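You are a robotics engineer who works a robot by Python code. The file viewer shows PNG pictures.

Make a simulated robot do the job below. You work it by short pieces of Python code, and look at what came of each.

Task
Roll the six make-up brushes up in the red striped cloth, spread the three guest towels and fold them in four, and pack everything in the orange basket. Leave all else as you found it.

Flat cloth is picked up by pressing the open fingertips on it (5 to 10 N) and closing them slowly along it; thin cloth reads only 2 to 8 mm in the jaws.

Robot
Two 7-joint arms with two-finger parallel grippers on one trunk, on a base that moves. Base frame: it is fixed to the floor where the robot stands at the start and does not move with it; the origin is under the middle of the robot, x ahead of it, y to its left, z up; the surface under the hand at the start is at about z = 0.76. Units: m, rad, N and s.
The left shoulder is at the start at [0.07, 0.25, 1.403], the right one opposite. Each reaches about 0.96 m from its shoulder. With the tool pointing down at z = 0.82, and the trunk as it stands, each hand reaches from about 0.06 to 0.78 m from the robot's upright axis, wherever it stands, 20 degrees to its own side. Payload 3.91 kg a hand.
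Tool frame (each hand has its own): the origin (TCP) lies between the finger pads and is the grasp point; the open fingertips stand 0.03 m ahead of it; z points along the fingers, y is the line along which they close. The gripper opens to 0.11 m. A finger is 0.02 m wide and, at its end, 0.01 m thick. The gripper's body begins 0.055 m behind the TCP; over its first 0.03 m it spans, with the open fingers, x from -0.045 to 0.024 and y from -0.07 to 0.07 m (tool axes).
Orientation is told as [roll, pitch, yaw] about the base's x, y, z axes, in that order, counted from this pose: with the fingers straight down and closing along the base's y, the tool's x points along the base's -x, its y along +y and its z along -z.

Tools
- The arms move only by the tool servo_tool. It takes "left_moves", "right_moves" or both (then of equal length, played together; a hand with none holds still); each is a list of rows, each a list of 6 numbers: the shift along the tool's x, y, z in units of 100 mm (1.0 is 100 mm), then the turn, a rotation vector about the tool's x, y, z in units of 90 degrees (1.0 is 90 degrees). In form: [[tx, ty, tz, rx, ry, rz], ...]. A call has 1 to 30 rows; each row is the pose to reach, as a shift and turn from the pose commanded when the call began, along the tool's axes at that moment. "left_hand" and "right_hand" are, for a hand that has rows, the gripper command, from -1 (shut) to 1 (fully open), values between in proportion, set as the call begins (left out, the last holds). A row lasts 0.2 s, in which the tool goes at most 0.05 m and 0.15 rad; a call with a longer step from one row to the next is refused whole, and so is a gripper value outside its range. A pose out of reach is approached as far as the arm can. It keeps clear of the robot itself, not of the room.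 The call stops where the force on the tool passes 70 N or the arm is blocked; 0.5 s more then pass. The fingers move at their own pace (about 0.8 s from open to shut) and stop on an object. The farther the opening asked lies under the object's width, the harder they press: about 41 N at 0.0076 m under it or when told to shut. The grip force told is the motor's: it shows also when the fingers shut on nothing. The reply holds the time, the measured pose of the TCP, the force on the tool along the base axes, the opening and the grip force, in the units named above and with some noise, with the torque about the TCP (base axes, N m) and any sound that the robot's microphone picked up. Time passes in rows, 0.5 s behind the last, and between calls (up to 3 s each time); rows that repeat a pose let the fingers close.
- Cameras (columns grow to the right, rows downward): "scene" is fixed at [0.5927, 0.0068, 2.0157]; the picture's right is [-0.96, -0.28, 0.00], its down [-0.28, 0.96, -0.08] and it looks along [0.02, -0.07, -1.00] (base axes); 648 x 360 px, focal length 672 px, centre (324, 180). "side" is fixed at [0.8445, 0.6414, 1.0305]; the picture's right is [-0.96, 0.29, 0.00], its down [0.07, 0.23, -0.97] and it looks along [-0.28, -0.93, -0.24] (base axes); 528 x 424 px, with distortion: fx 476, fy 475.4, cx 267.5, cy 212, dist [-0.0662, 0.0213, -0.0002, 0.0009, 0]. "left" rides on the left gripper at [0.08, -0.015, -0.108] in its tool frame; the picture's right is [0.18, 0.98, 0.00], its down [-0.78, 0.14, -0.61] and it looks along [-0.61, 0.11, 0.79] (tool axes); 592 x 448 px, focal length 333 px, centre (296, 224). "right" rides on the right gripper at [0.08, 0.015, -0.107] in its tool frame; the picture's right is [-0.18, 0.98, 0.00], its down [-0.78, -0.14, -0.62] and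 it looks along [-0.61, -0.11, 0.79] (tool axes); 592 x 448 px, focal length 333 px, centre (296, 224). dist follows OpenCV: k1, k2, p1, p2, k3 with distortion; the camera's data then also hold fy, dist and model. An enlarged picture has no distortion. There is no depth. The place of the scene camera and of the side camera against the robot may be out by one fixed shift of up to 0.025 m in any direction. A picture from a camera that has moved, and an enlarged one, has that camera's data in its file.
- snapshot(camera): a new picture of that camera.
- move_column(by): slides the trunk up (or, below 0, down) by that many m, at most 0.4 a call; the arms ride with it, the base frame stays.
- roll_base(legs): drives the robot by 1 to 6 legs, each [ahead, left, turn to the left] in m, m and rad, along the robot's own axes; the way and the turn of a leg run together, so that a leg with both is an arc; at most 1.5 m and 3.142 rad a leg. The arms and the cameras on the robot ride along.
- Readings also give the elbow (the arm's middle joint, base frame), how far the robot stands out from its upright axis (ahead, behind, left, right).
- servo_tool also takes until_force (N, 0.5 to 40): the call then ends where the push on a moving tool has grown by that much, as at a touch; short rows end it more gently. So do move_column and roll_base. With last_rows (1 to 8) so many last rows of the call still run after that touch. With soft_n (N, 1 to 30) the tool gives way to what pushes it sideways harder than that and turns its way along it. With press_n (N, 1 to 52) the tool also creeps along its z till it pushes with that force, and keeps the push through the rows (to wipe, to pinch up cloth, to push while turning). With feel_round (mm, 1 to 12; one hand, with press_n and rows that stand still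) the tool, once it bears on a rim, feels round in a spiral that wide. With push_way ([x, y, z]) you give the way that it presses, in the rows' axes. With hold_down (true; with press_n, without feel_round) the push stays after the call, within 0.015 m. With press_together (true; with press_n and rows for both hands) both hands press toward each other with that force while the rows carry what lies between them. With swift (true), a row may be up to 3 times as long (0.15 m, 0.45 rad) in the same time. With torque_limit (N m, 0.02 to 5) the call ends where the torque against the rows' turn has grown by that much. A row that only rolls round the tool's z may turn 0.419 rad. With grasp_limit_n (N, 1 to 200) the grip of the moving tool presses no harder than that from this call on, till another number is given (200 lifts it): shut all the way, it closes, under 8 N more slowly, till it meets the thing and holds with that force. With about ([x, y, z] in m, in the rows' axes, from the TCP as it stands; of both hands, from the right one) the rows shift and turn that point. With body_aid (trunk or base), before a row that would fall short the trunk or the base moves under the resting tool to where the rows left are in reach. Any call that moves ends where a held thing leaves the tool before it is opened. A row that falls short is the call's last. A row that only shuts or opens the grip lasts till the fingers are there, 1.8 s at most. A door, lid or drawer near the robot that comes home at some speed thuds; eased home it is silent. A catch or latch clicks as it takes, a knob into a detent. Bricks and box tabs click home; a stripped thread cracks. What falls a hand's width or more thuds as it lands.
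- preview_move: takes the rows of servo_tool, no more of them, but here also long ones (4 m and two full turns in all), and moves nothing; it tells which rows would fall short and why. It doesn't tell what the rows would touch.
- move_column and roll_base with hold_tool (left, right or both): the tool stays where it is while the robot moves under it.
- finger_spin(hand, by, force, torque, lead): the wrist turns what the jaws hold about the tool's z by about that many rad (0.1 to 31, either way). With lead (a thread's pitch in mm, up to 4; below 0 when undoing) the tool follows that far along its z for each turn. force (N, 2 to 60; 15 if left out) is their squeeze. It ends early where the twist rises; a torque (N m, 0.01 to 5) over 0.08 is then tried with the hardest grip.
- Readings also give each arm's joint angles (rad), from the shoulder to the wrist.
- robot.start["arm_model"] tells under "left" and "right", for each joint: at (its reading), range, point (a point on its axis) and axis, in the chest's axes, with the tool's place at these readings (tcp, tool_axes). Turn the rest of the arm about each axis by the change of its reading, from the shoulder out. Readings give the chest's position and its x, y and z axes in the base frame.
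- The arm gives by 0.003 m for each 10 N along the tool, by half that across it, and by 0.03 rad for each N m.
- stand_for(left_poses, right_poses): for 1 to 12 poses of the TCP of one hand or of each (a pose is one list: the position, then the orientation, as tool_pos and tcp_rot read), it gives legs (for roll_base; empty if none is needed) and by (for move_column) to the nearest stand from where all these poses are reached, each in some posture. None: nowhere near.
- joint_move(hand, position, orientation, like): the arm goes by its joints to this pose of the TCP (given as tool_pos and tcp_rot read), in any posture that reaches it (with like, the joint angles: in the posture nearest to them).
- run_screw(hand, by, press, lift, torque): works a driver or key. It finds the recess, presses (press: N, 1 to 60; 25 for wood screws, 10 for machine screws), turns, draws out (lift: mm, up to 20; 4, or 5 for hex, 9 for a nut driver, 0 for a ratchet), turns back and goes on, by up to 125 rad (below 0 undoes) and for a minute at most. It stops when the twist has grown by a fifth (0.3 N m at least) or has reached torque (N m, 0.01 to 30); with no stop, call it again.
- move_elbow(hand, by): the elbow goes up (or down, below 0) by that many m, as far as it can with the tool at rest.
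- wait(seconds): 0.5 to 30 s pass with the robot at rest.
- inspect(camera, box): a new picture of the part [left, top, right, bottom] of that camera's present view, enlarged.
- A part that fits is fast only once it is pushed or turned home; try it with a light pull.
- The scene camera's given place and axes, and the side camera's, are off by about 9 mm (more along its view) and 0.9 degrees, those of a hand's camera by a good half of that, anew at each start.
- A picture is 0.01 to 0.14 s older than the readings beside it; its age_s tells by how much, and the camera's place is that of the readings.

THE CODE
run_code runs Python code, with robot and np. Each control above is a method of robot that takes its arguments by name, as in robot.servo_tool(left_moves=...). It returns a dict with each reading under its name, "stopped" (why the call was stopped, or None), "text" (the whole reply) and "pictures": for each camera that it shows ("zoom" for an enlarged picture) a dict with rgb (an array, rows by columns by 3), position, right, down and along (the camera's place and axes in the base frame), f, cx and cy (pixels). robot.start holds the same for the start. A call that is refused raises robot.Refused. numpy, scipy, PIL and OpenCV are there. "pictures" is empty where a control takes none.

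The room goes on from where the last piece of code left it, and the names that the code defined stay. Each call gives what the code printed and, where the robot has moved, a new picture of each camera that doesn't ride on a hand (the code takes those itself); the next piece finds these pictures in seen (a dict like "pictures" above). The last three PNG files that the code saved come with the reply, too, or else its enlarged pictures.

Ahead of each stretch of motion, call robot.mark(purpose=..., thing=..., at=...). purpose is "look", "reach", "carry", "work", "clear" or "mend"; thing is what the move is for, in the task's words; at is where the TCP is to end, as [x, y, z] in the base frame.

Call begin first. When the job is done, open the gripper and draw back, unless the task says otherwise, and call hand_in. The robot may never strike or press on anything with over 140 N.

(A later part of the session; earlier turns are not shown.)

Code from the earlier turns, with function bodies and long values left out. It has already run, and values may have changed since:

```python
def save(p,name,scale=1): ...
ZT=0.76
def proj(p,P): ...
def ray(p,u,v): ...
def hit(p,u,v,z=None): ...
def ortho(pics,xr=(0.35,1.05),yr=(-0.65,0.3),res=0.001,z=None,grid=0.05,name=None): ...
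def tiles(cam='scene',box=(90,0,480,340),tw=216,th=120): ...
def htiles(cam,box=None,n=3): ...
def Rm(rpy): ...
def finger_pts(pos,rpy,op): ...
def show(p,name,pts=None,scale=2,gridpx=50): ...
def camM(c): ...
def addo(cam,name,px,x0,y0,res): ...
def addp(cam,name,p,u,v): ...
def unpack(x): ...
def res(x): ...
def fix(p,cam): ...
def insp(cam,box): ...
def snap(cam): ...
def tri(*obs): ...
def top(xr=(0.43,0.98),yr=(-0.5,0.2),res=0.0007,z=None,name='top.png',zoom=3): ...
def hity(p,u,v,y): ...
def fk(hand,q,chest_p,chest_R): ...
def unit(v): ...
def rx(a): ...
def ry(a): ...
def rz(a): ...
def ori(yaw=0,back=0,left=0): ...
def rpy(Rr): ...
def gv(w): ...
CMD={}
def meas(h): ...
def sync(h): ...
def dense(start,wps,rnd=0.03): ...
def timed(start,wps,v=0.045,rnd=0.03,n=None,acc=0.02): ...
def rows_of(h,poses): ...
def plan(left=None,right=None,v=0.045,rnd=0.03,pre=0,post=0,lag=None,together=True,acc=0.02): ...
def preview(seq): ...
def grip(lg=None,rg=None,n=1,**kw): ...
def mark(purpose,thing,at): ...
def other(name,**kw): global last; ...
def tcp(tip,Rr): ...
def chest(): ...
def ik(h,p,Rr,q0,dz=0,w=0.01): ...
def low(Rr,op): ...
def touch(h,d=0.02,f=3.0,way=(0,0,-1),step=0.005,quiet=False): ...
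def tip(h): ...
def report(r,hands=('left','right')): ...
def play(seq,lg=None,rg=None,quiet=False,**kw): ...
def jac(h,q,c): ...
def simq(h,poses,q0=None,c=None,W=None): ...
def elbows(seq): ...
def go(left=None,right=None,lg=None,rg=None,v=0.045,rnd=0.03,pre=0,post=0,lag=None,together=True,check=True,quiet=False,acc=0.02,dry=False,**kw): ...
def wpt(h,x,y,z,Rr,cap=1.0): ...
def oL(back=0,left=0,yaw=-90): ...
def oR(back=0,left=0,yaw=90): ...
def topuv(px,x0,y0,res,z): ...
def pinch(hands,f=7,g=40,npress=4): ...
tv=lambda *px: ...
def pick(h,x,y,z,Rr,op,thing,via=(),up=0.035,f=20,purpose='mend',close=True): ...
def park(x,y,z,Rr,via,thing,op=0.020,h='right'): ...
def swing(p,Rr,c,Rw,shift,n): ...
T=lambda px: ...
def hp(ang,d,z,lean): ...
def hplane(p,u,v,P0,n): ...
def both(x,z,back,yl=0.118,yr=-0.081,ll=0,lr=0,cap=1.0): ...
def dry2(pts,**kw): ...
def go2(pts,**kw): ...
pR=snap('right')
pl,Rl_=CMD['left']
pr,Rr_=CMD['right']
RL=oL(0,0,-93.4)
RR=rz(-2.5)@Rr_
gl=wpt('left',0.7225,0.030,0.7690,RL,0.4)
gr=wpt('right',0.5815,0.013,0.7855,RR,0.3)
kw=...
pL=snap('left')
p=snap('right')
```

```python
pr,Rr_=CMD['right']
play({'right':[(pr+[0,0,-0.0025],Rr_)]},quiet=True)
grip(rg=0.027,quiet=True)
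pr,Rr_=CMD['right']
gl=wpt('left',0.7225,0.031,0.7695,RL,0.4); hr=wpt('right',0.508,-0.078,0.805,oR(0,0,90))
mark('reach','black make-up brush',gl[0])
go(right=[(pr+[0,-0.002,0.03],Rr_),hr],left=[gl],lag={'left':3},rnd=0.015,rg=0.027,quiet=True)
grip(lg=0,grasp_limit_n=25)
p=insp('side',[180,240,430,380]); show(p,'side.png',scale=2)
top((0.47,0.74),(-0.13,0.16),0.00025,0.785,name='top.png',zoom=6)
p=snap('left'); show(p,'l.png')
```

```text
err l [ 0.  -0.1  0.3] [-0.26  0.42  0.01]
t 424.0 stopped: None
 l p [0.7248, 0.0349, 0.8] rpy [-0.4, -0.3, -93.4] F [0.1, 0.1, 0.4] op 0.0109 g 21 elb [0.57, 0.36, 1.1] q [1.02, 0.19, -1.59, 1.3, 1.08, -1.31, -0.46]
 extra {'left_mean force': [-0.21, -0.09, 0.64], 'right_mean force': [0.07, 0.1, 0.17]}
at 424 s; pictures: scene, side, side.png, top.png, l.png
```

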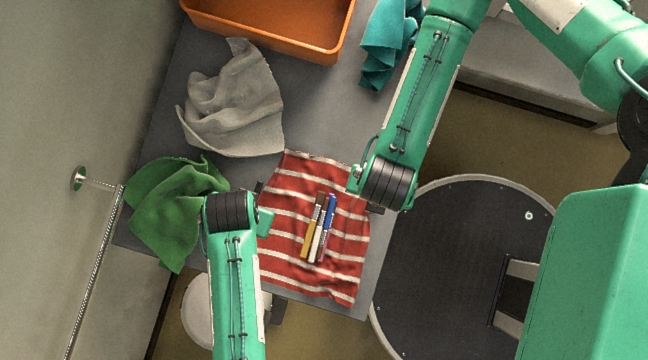

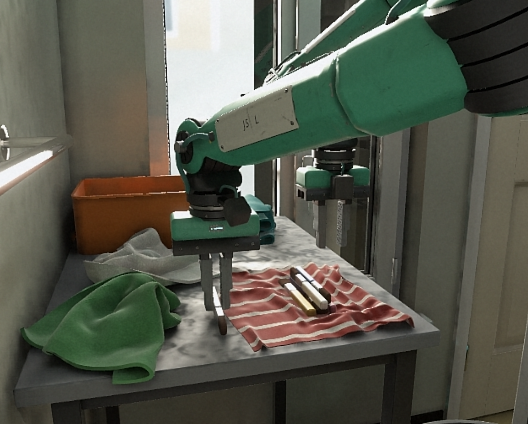

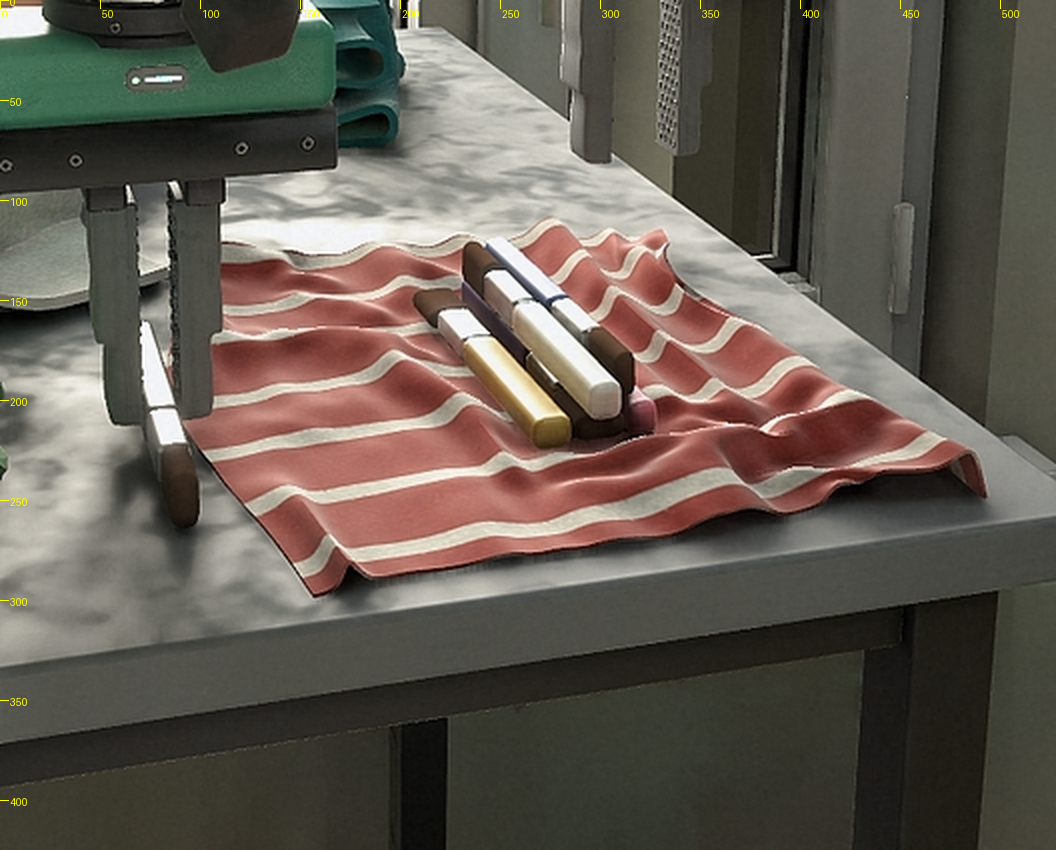

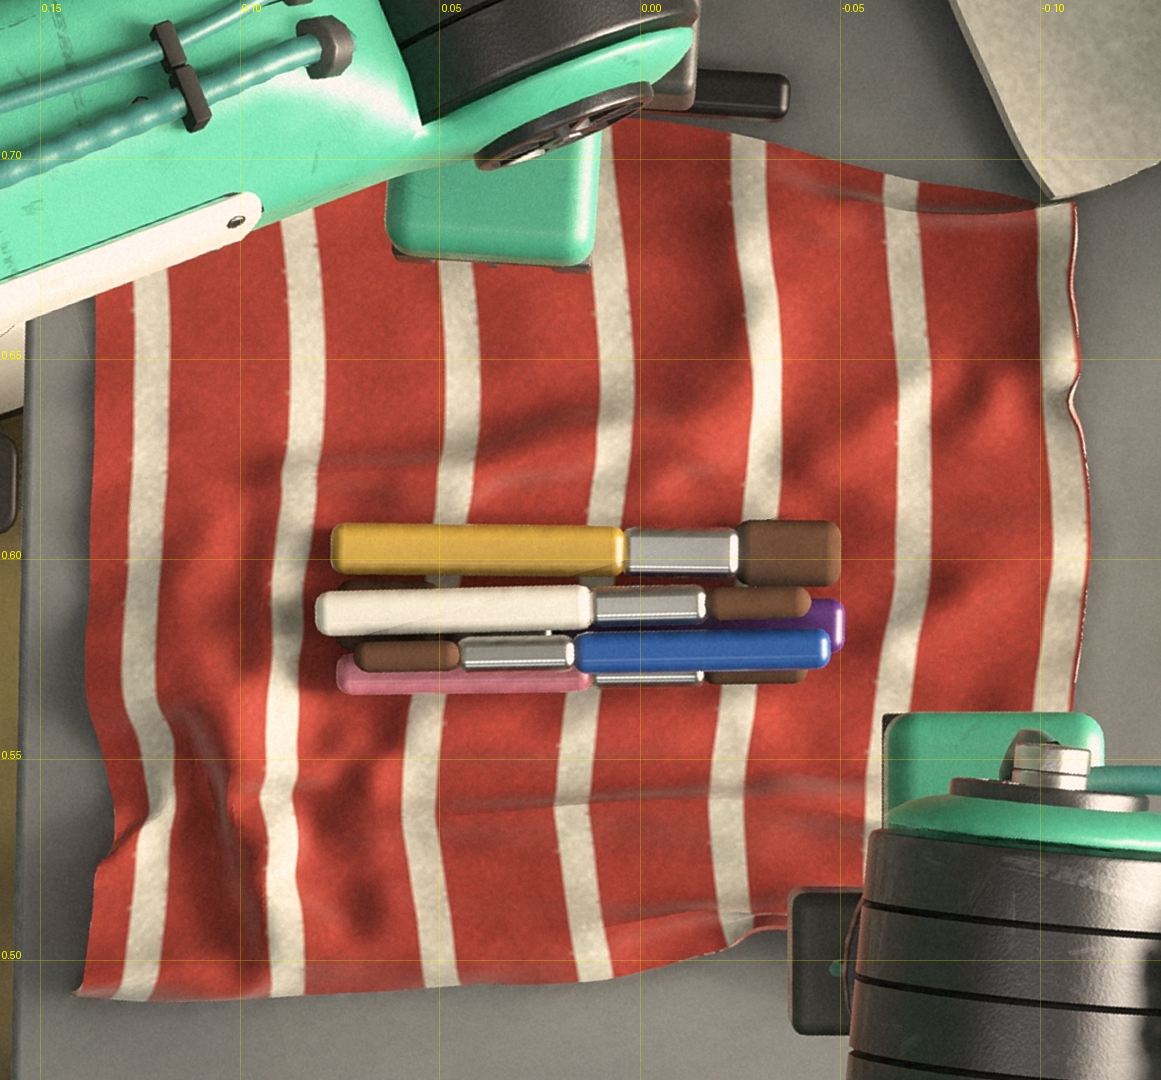

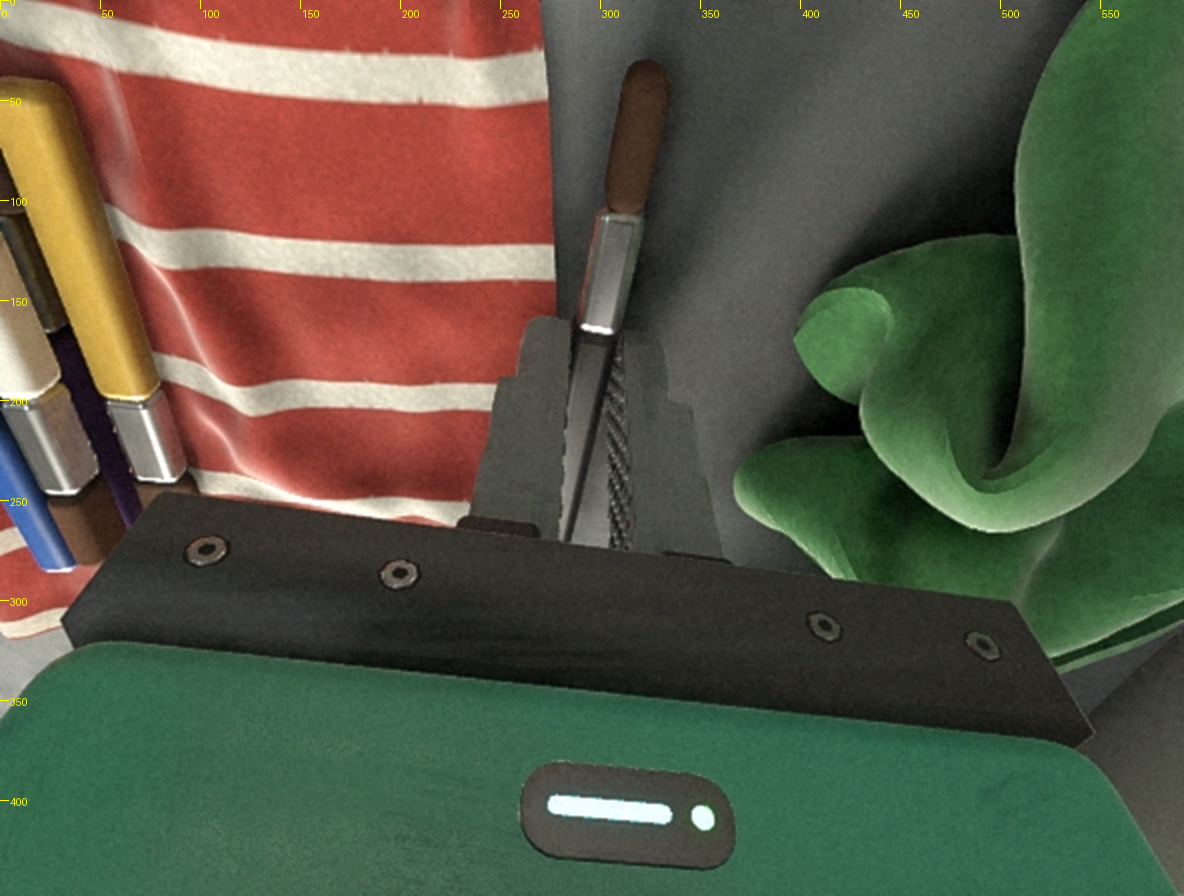

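```python
pl,Rl_=CMD['left']
RL=rz(4)@Rl_
gl=wpt('left',0.6000,0.017,0.7900,RL,0.3); hr=wpt('right',0.506,-0.082,0.800,oR(0,-12,82))
mark('carry','black make-up brush',gl[0])
kw=dict(left=[(pl+[0,0,0.045],Rl_),(gl[0]+[0.004,0,0.022],RL),gl],right=[hr],rnd=0.015,together=False,rg=0.020)
go(dry=True,**kw)
go(**kw)
p=insp('side',[220,240,420,380]); show(p,'side.png',scale=2)
p=snap('left'); show(p,'l.png')
```

```text
7 every row is in reach {'left': {'ymin': np.float64(0.358), 'ymax': np.float64(0.384), 'zmin': np.float64(1.078), 'end': array([0.55, 0.38, 1.08]), 'q': array([ 0.96,  0.26, -1.64,  1.66,  0.96, -1.42, -0.08]), 'margin': array([1.9 , 0.6 , 0.92, 0.83, 1.76, 0.56, 2.55])}, 'right': {'ymin': np.float64(-0.481), 'ymax': np.float64(-0.449), 'zmin': np.float64(1.076), 'end': array([ 0.41, -0.48,  1.08]), 'q': array([ 0.69,  0.83, -1.49,  2.14,  0.81, -1.22, -0.09]), 'margin': array([1.84, 1.12, 1.02, 0.37, 2.06, 0.57, 2.9 ])}}
  err l [-0.5 -0.3  0.9] [-0.23  0.11 -0.1 ]
  err r [-0.4  0.2 -0.5] [-0.15  0.33 -0.29]
t 426.4 stopped: None
 l p [0.6015, 0.0207, 0.8214] rpy [-0.1, -0.2, -89.5] F [-0.3, -0.2, 0.2] op 0.0109 g 24 elb [0.55, 0.38, 1.08] q [0.97, 0.26, -1.66, 1.68, 0.96, -1.41, -0.07]
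 r p [0.5046, -0.089, 0.8288] rpy [2.0, -11.7, 81.5] F [-0.8, -0.4, 0.5] op 0.0210 g 0 elb [0.41, -0.48, 1.08] q [0.69, 0.83, -1.49, 2.15, 0.8, -1.23, -0.08]
at 426 s; pictures: scene, side, side.png, l.png
```

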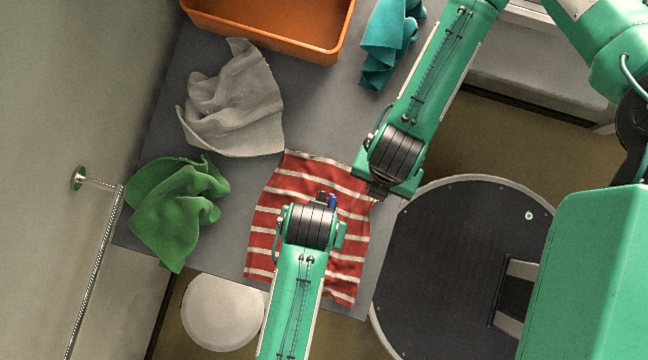

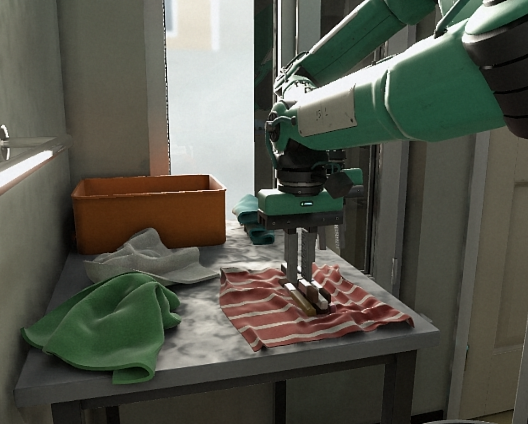

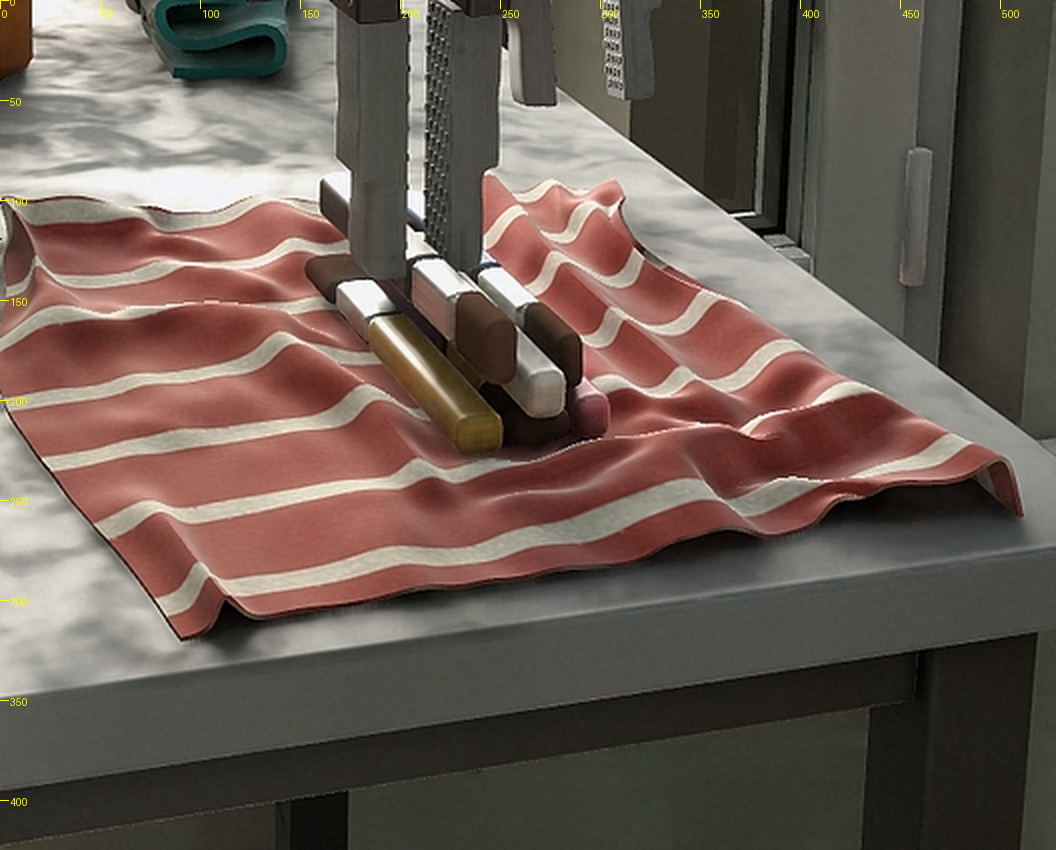

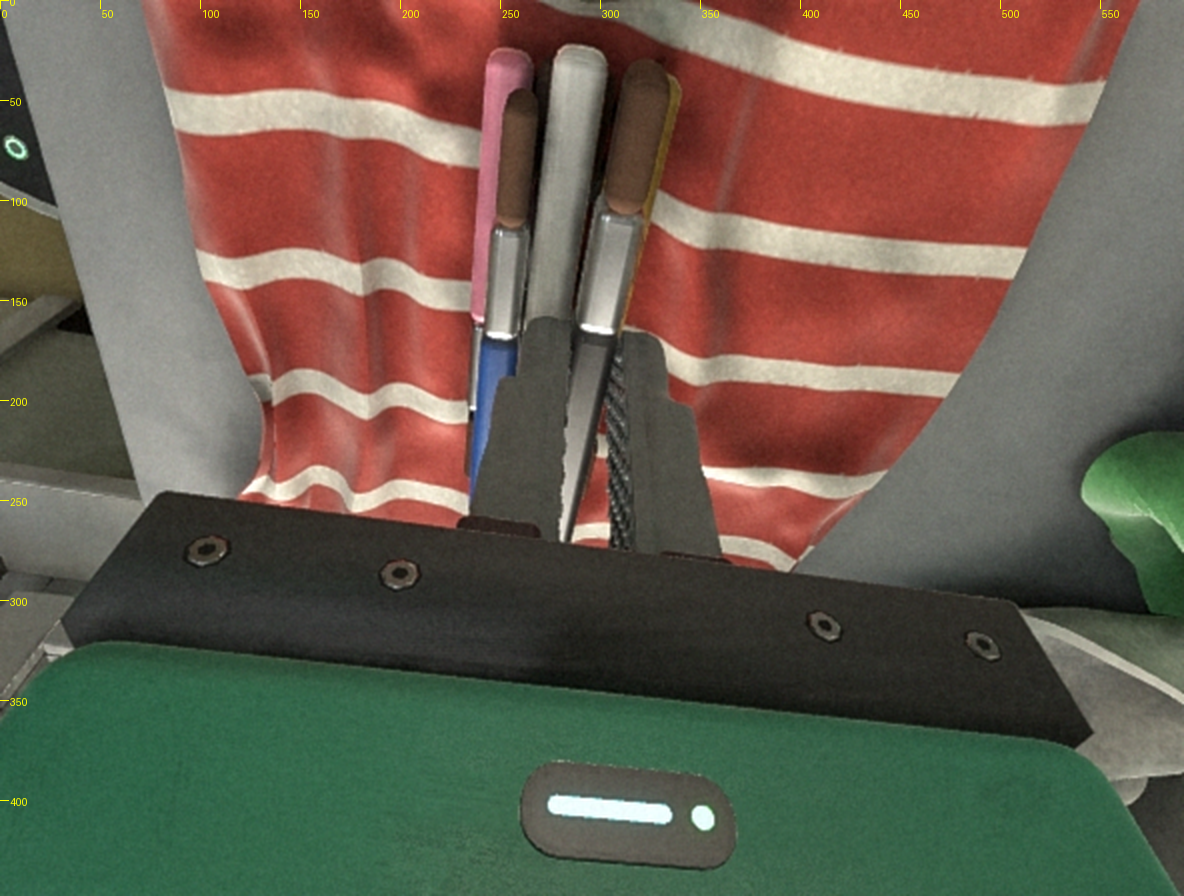

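```python
pl,Rl_=CMD['left']
play({'left':[(pl+[0,0,-0.002],Rl_)]},quiet=True)
grip(lg=0.0195,quiet=True)
pl,Rl_=CMD['left']
hl=wpt('left',0.503,0.108,0.803,oL(0,0,-90)); hr=wpt('right',0.506,-0.080,0.800,oR(0,0,82))
mark('reach','red striped cloth',hl[0])
go(left=[(pl+[0,0.004,0.028],Rl_),hl],right=[hr],rnd=0.015,quiet=True)
pL=snap('left'); pR=snap('right')
ortho([pL],(0.46,0.56),(0.02,0.17),0.0002,z=0.765,grid=0.01,name='ol.png')
ortho([pR],(0.46,0.56),(-0.14,0.01),0.0002,z=0.765,grid=0.01,name='or.png')
p=insp('side',[220,240,450,380]); show(p,'side.png',scale=2)
```

```text
at 429 s; pictures: scene, side, ol.png, or.png, side.png
```

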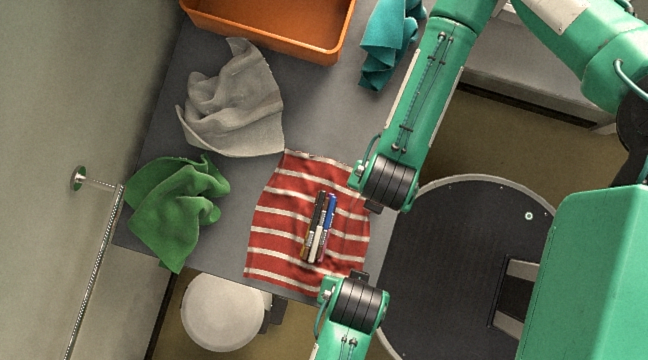

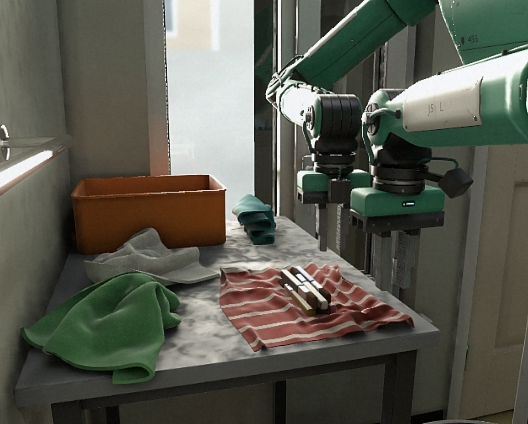

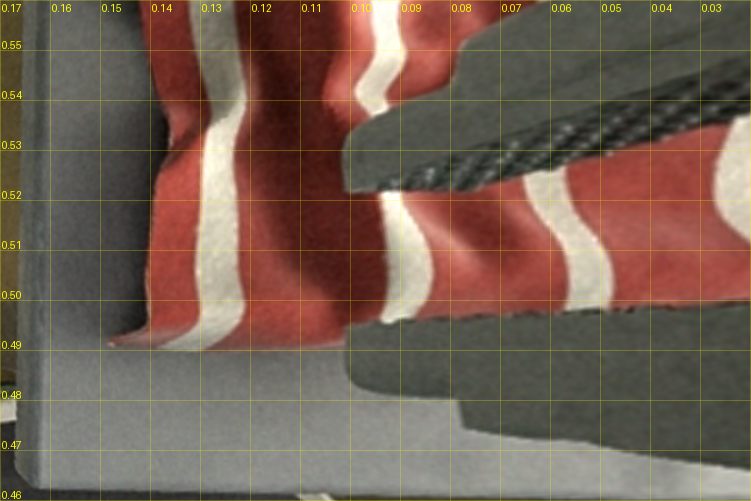

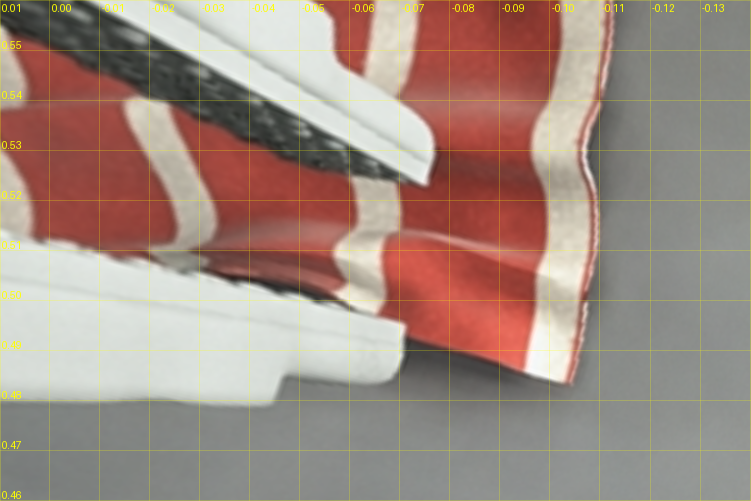

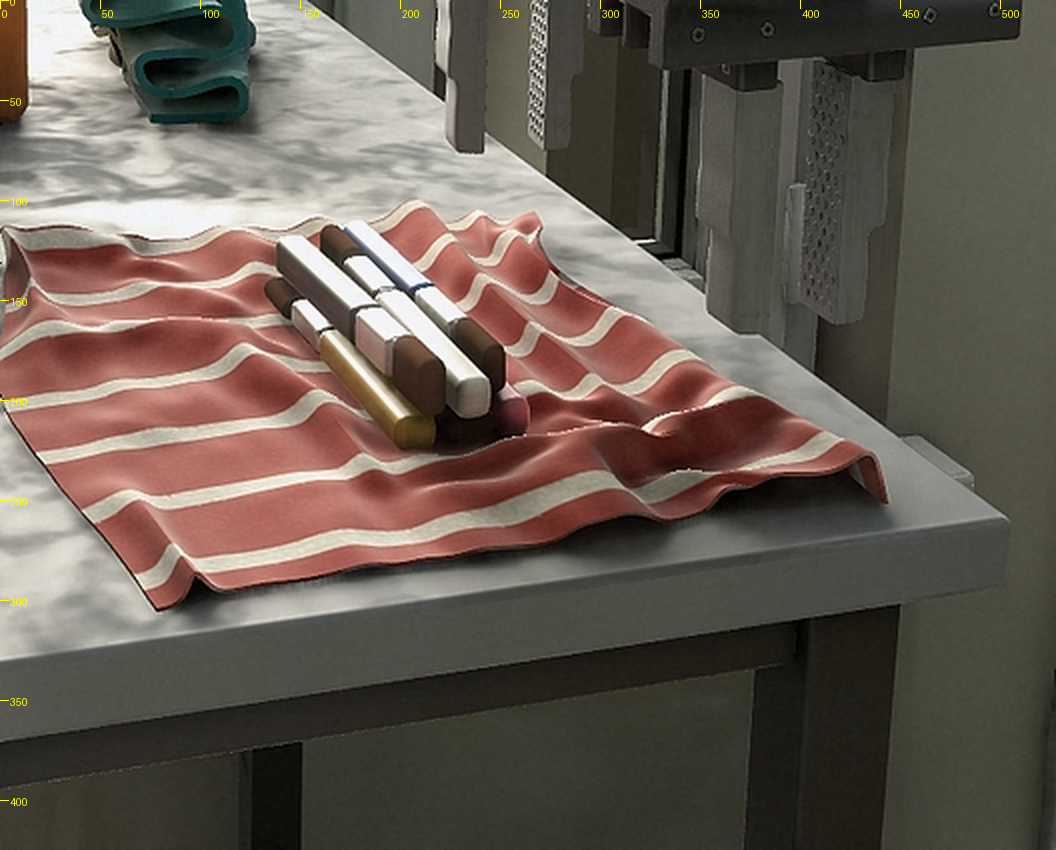

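```python
gL=wpt('left',0.5035,0.105,ZT+0.005,oL(0,0,-91),0.4); gR=wpt('right',0.5015,-0.083,ZT+0.006,oR(0,0,80),0.4)
mark('reach','red striped cloth',gL[0])
go(left=[gL],right=[gR],rg=0.017,quiet=True)
pinch(('left','right'))
p=snap('left'); show(p,'l.png')
p=snap('right'); show(p,'r.png')
```

```text
t 431.5 stopped: None
 l p [0.5058, 0.1095, 0.7912] rpy [-0.2, 0.0, -90.9] F [0.8, 0.1, 7.5] op 0.0199 g 0 elb [0.51, 0.47, 1.07] q [0.87, 0.49, -1.76, 1.96, 0.79, -1.38, 0.03]
 r p [0.5009, -0.0834, 0.7905] rpy [0.2, 0.3, 79.8] F [-0.1, -0.5, 8.5] op 0.0171 g 0 elb [0.44, -0.44, 1.06] q [0.69, 0.69, -1.57, 2.05, 0.7, -1.42, 0.04]
 extra {'left_mean force': [-0.09, 0.14, 3.18], 'right_mean force': [-0.12, -0.11, 1.35]}
  err l [-0.1  0.   0. ] [-0.17  0.12 -0.06]
  err r [0.  0.  0.1] [ 0.1  -0.08  0.  ]
t 437.3 stopped: None
 l p [0.5057, 0.1095, 0.7912] rpy [-0.3, -0.2, -91.0] F [-1.0, -0.7, 7.5] op 0.0022 g 10 elb [0.51, 0.47, 1.07] q [0.87, 0.49, -1.76, 1.96, 0.79, -1.37, 0.03]
 r p [0.5009, -0.0834, 0.7906] rpy [0.1, 0.2, 79.8] F [-0.5, 0.3, 6.9] op 0.0017 g 20 elb [0.43, -0.44, 1.06] q [0.69, 0.69, -1.57, 2.05, 0.7, -1.41, 0.04]
 extra {'left_mean force': [-1.1, -0.59, 7.27], 'right_mean force': [-0.31, 0.06, 6.93]}
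at 437 s; pictures: scene, side, l.png, r.png
```

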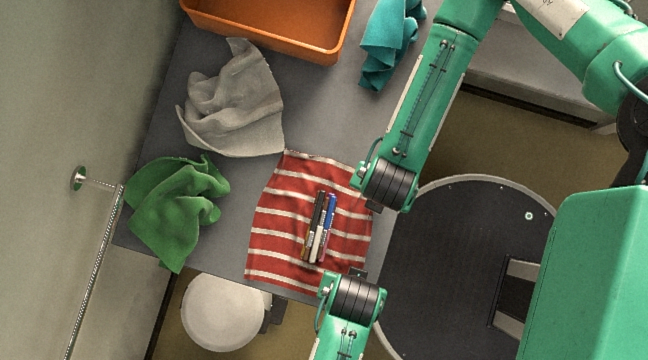

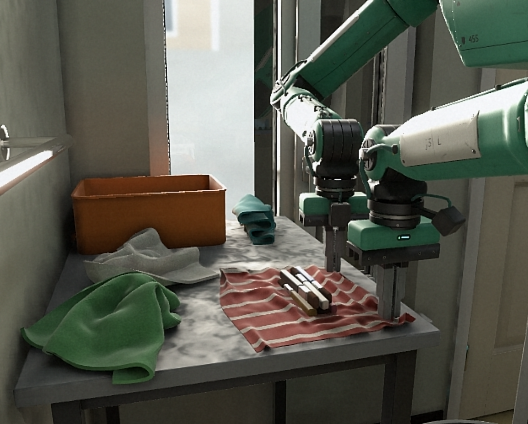

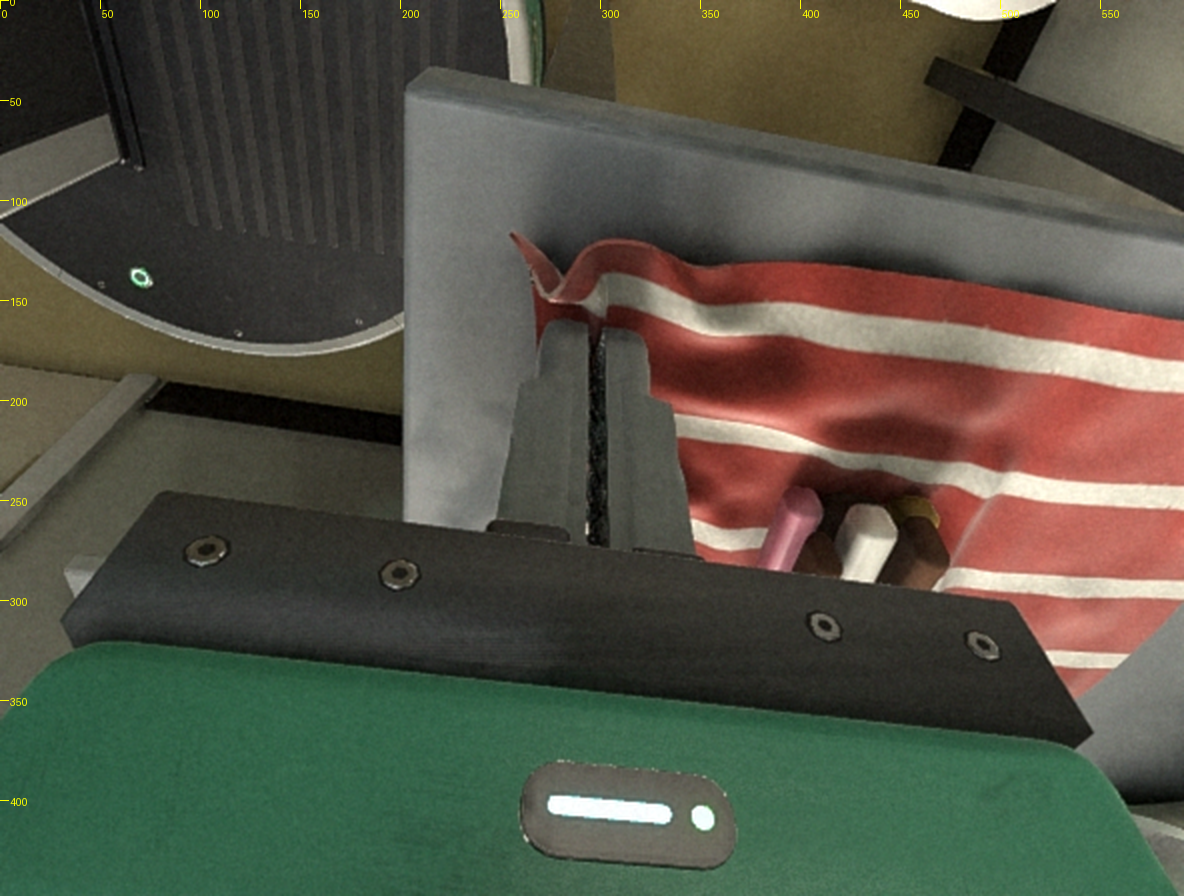

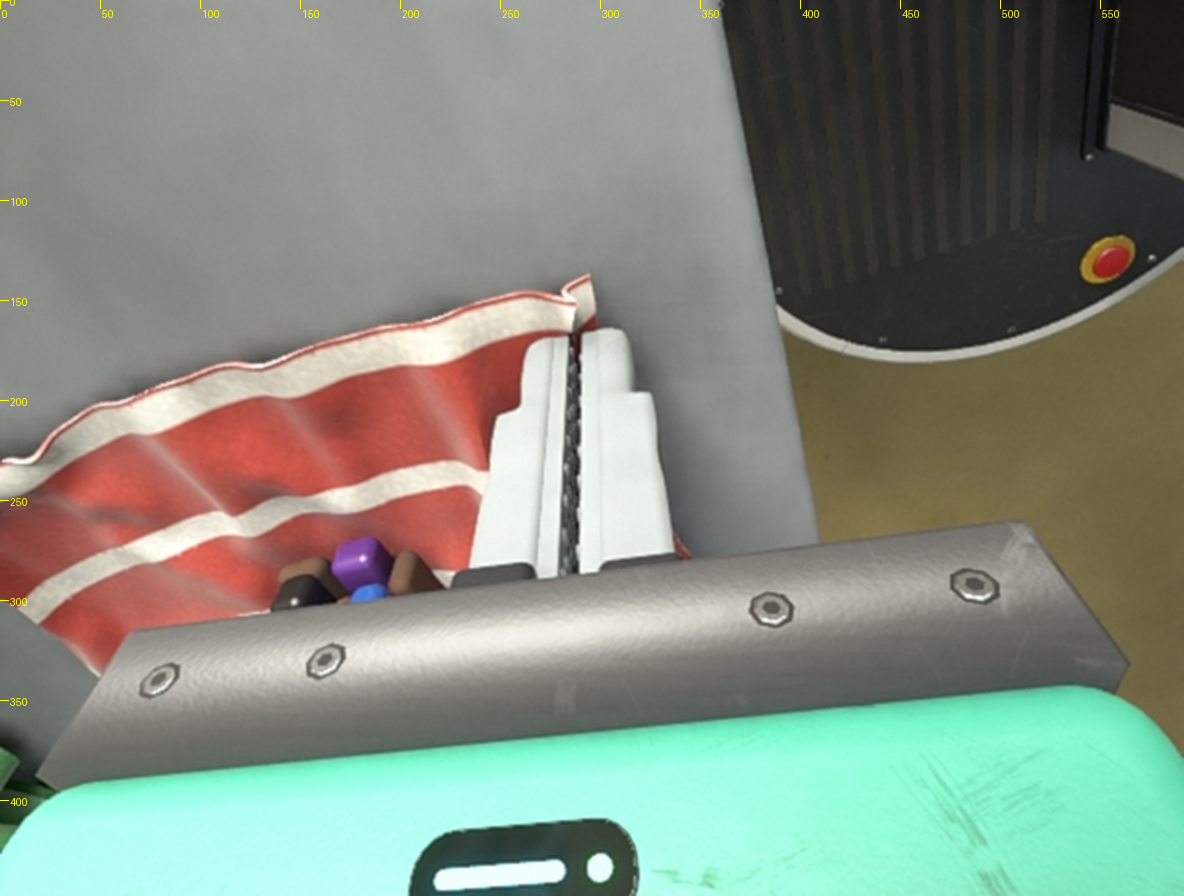

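```python
yl,yr=0.105,-0.084
mark('work','red striped cloth',both(0.61,0.797,-35,yl,yr)[0][0])
go2([(0.512,0.795,-5,yl,yr),(0.536,0.818,-12,yl,yr),(0.567,0.828,-20,yl,yr),(0.597,0.818,-30,yl,yr),(0.609,0.798,-35,yl,yr)],v=0.02,rnd=0.012)
p=insp('side',[220,240,400,370]); show(p,'side.png',scale=2)
p=snap('left'); show(p,'l.png')
top((0.52,0.74),(-0.13,0.16),0.00025,0.785,name='top.png',zoom=6)
```

```text
err l [ 0.6  0.1 -2.8] [ 0.   -0.11  0.1 ]
  err r [ 0.5 -1.2 -3. ] [ 0.11 -0.16  0.01]
t 441.0 stopped: None
 l p [0.6288, 0.1091, 0.8203] rpy [-34.9, 0.0, -89.9] F [-0.1, -0.5, 0.4] op 0.0022 g 10 elb [0.55, 0.41, 1.09] q [0.97, 0.34, -1.53, 1.35, 1.57, -1.61, -0.56]
 r p [0.6257, -0.0862, 0.8196] rpy [34.8, -0.1, 90.0] F [-0.5, -0.2, 1.3] op 0.0017 g 20 elb [0.52, -0.37, 1.08] q [0.9, 0.49, -1.42, 1.44, 1.5, -1.68, -0.63]
at 441 s; pictures: scene, side, side.png, l.png, top.png
```

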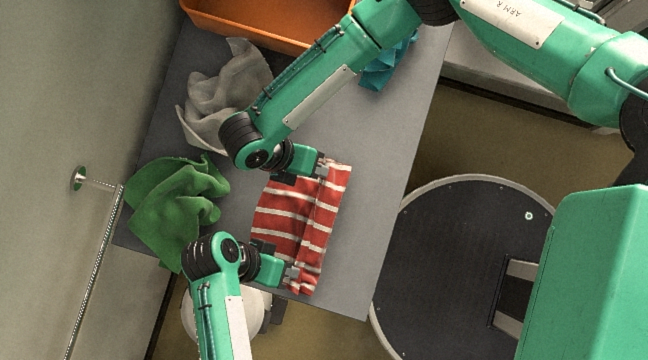

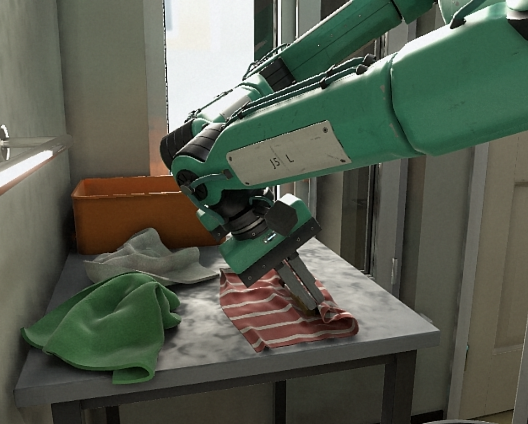

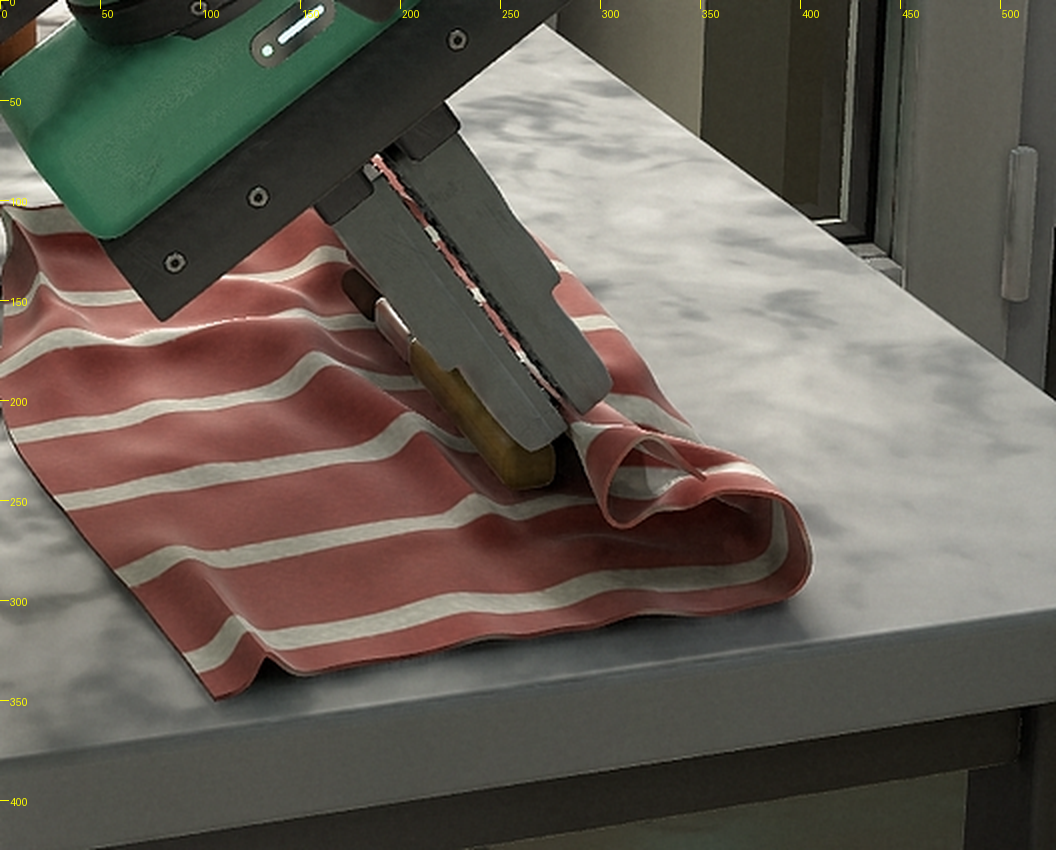

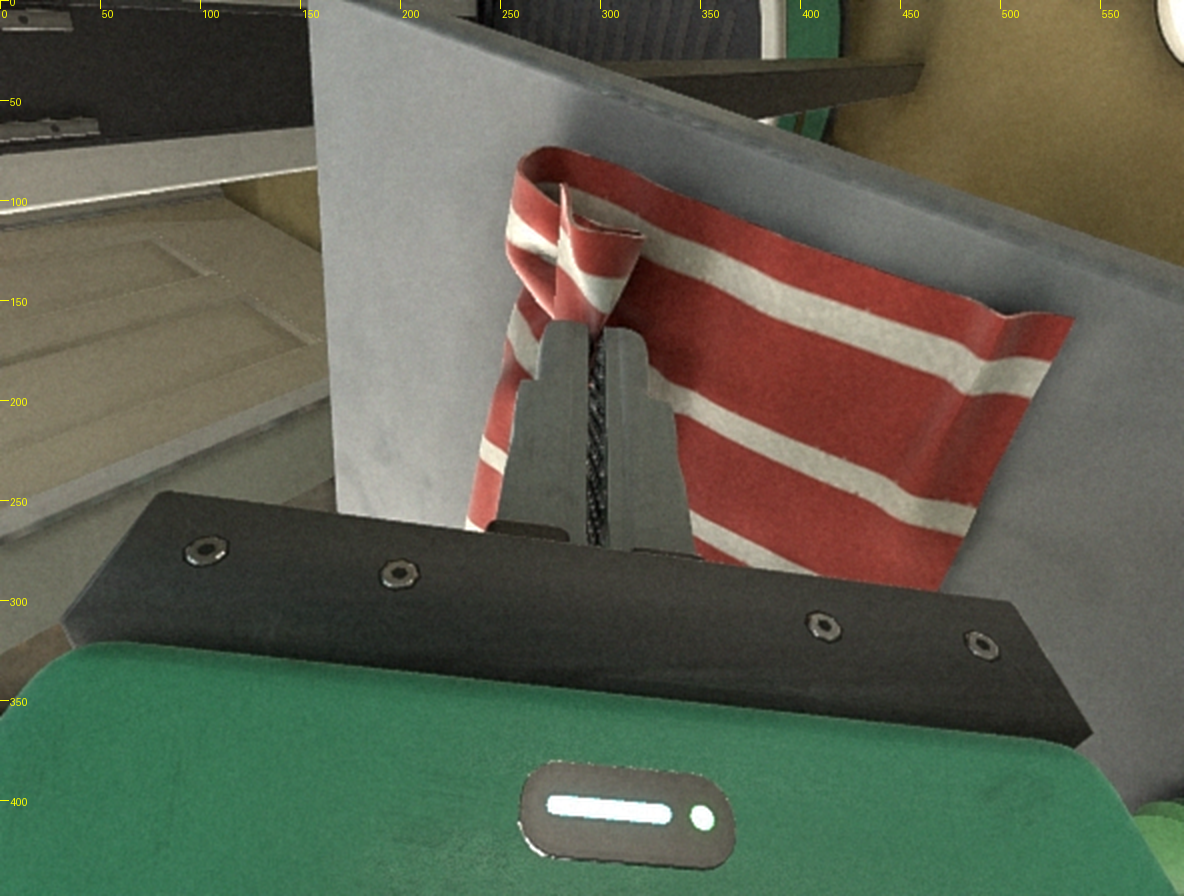

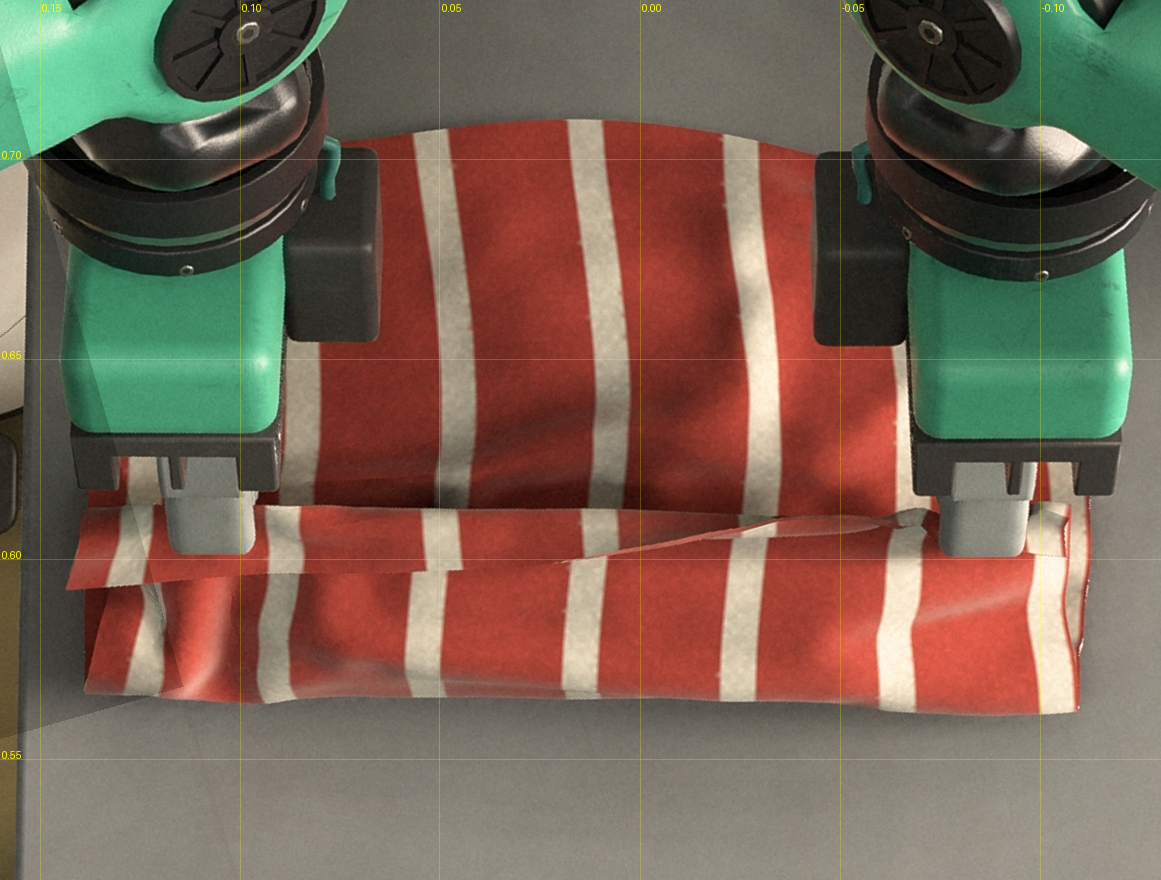

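```python
go2([(0.612,0.787,-35,yl,yr)],v=0.02,quiet=True)
grip(lg=0.020,rg=0.020,quiet=True)
mark('reach','red striped cloth',both(0.69,0.81,0,0.108,-0.075)[0][0])
go2([(0.640,0.790,-30,yl,yr),(0.685,0.810,0,0.108,-0.076)],v=0.03,rnd=0.015,quiet=True)
p=insp('side',[200,240,400,370]); show(p,'side.png',scale=2)
top((0.52,0.74),(-0.13,0.16),0.00025,0.785,name='top.png',zoom=6)
p=snap('right'); show(p,'r.png')
```

```text
at 445 s; pictures: scene, side, side.png, top.png, r.png
```

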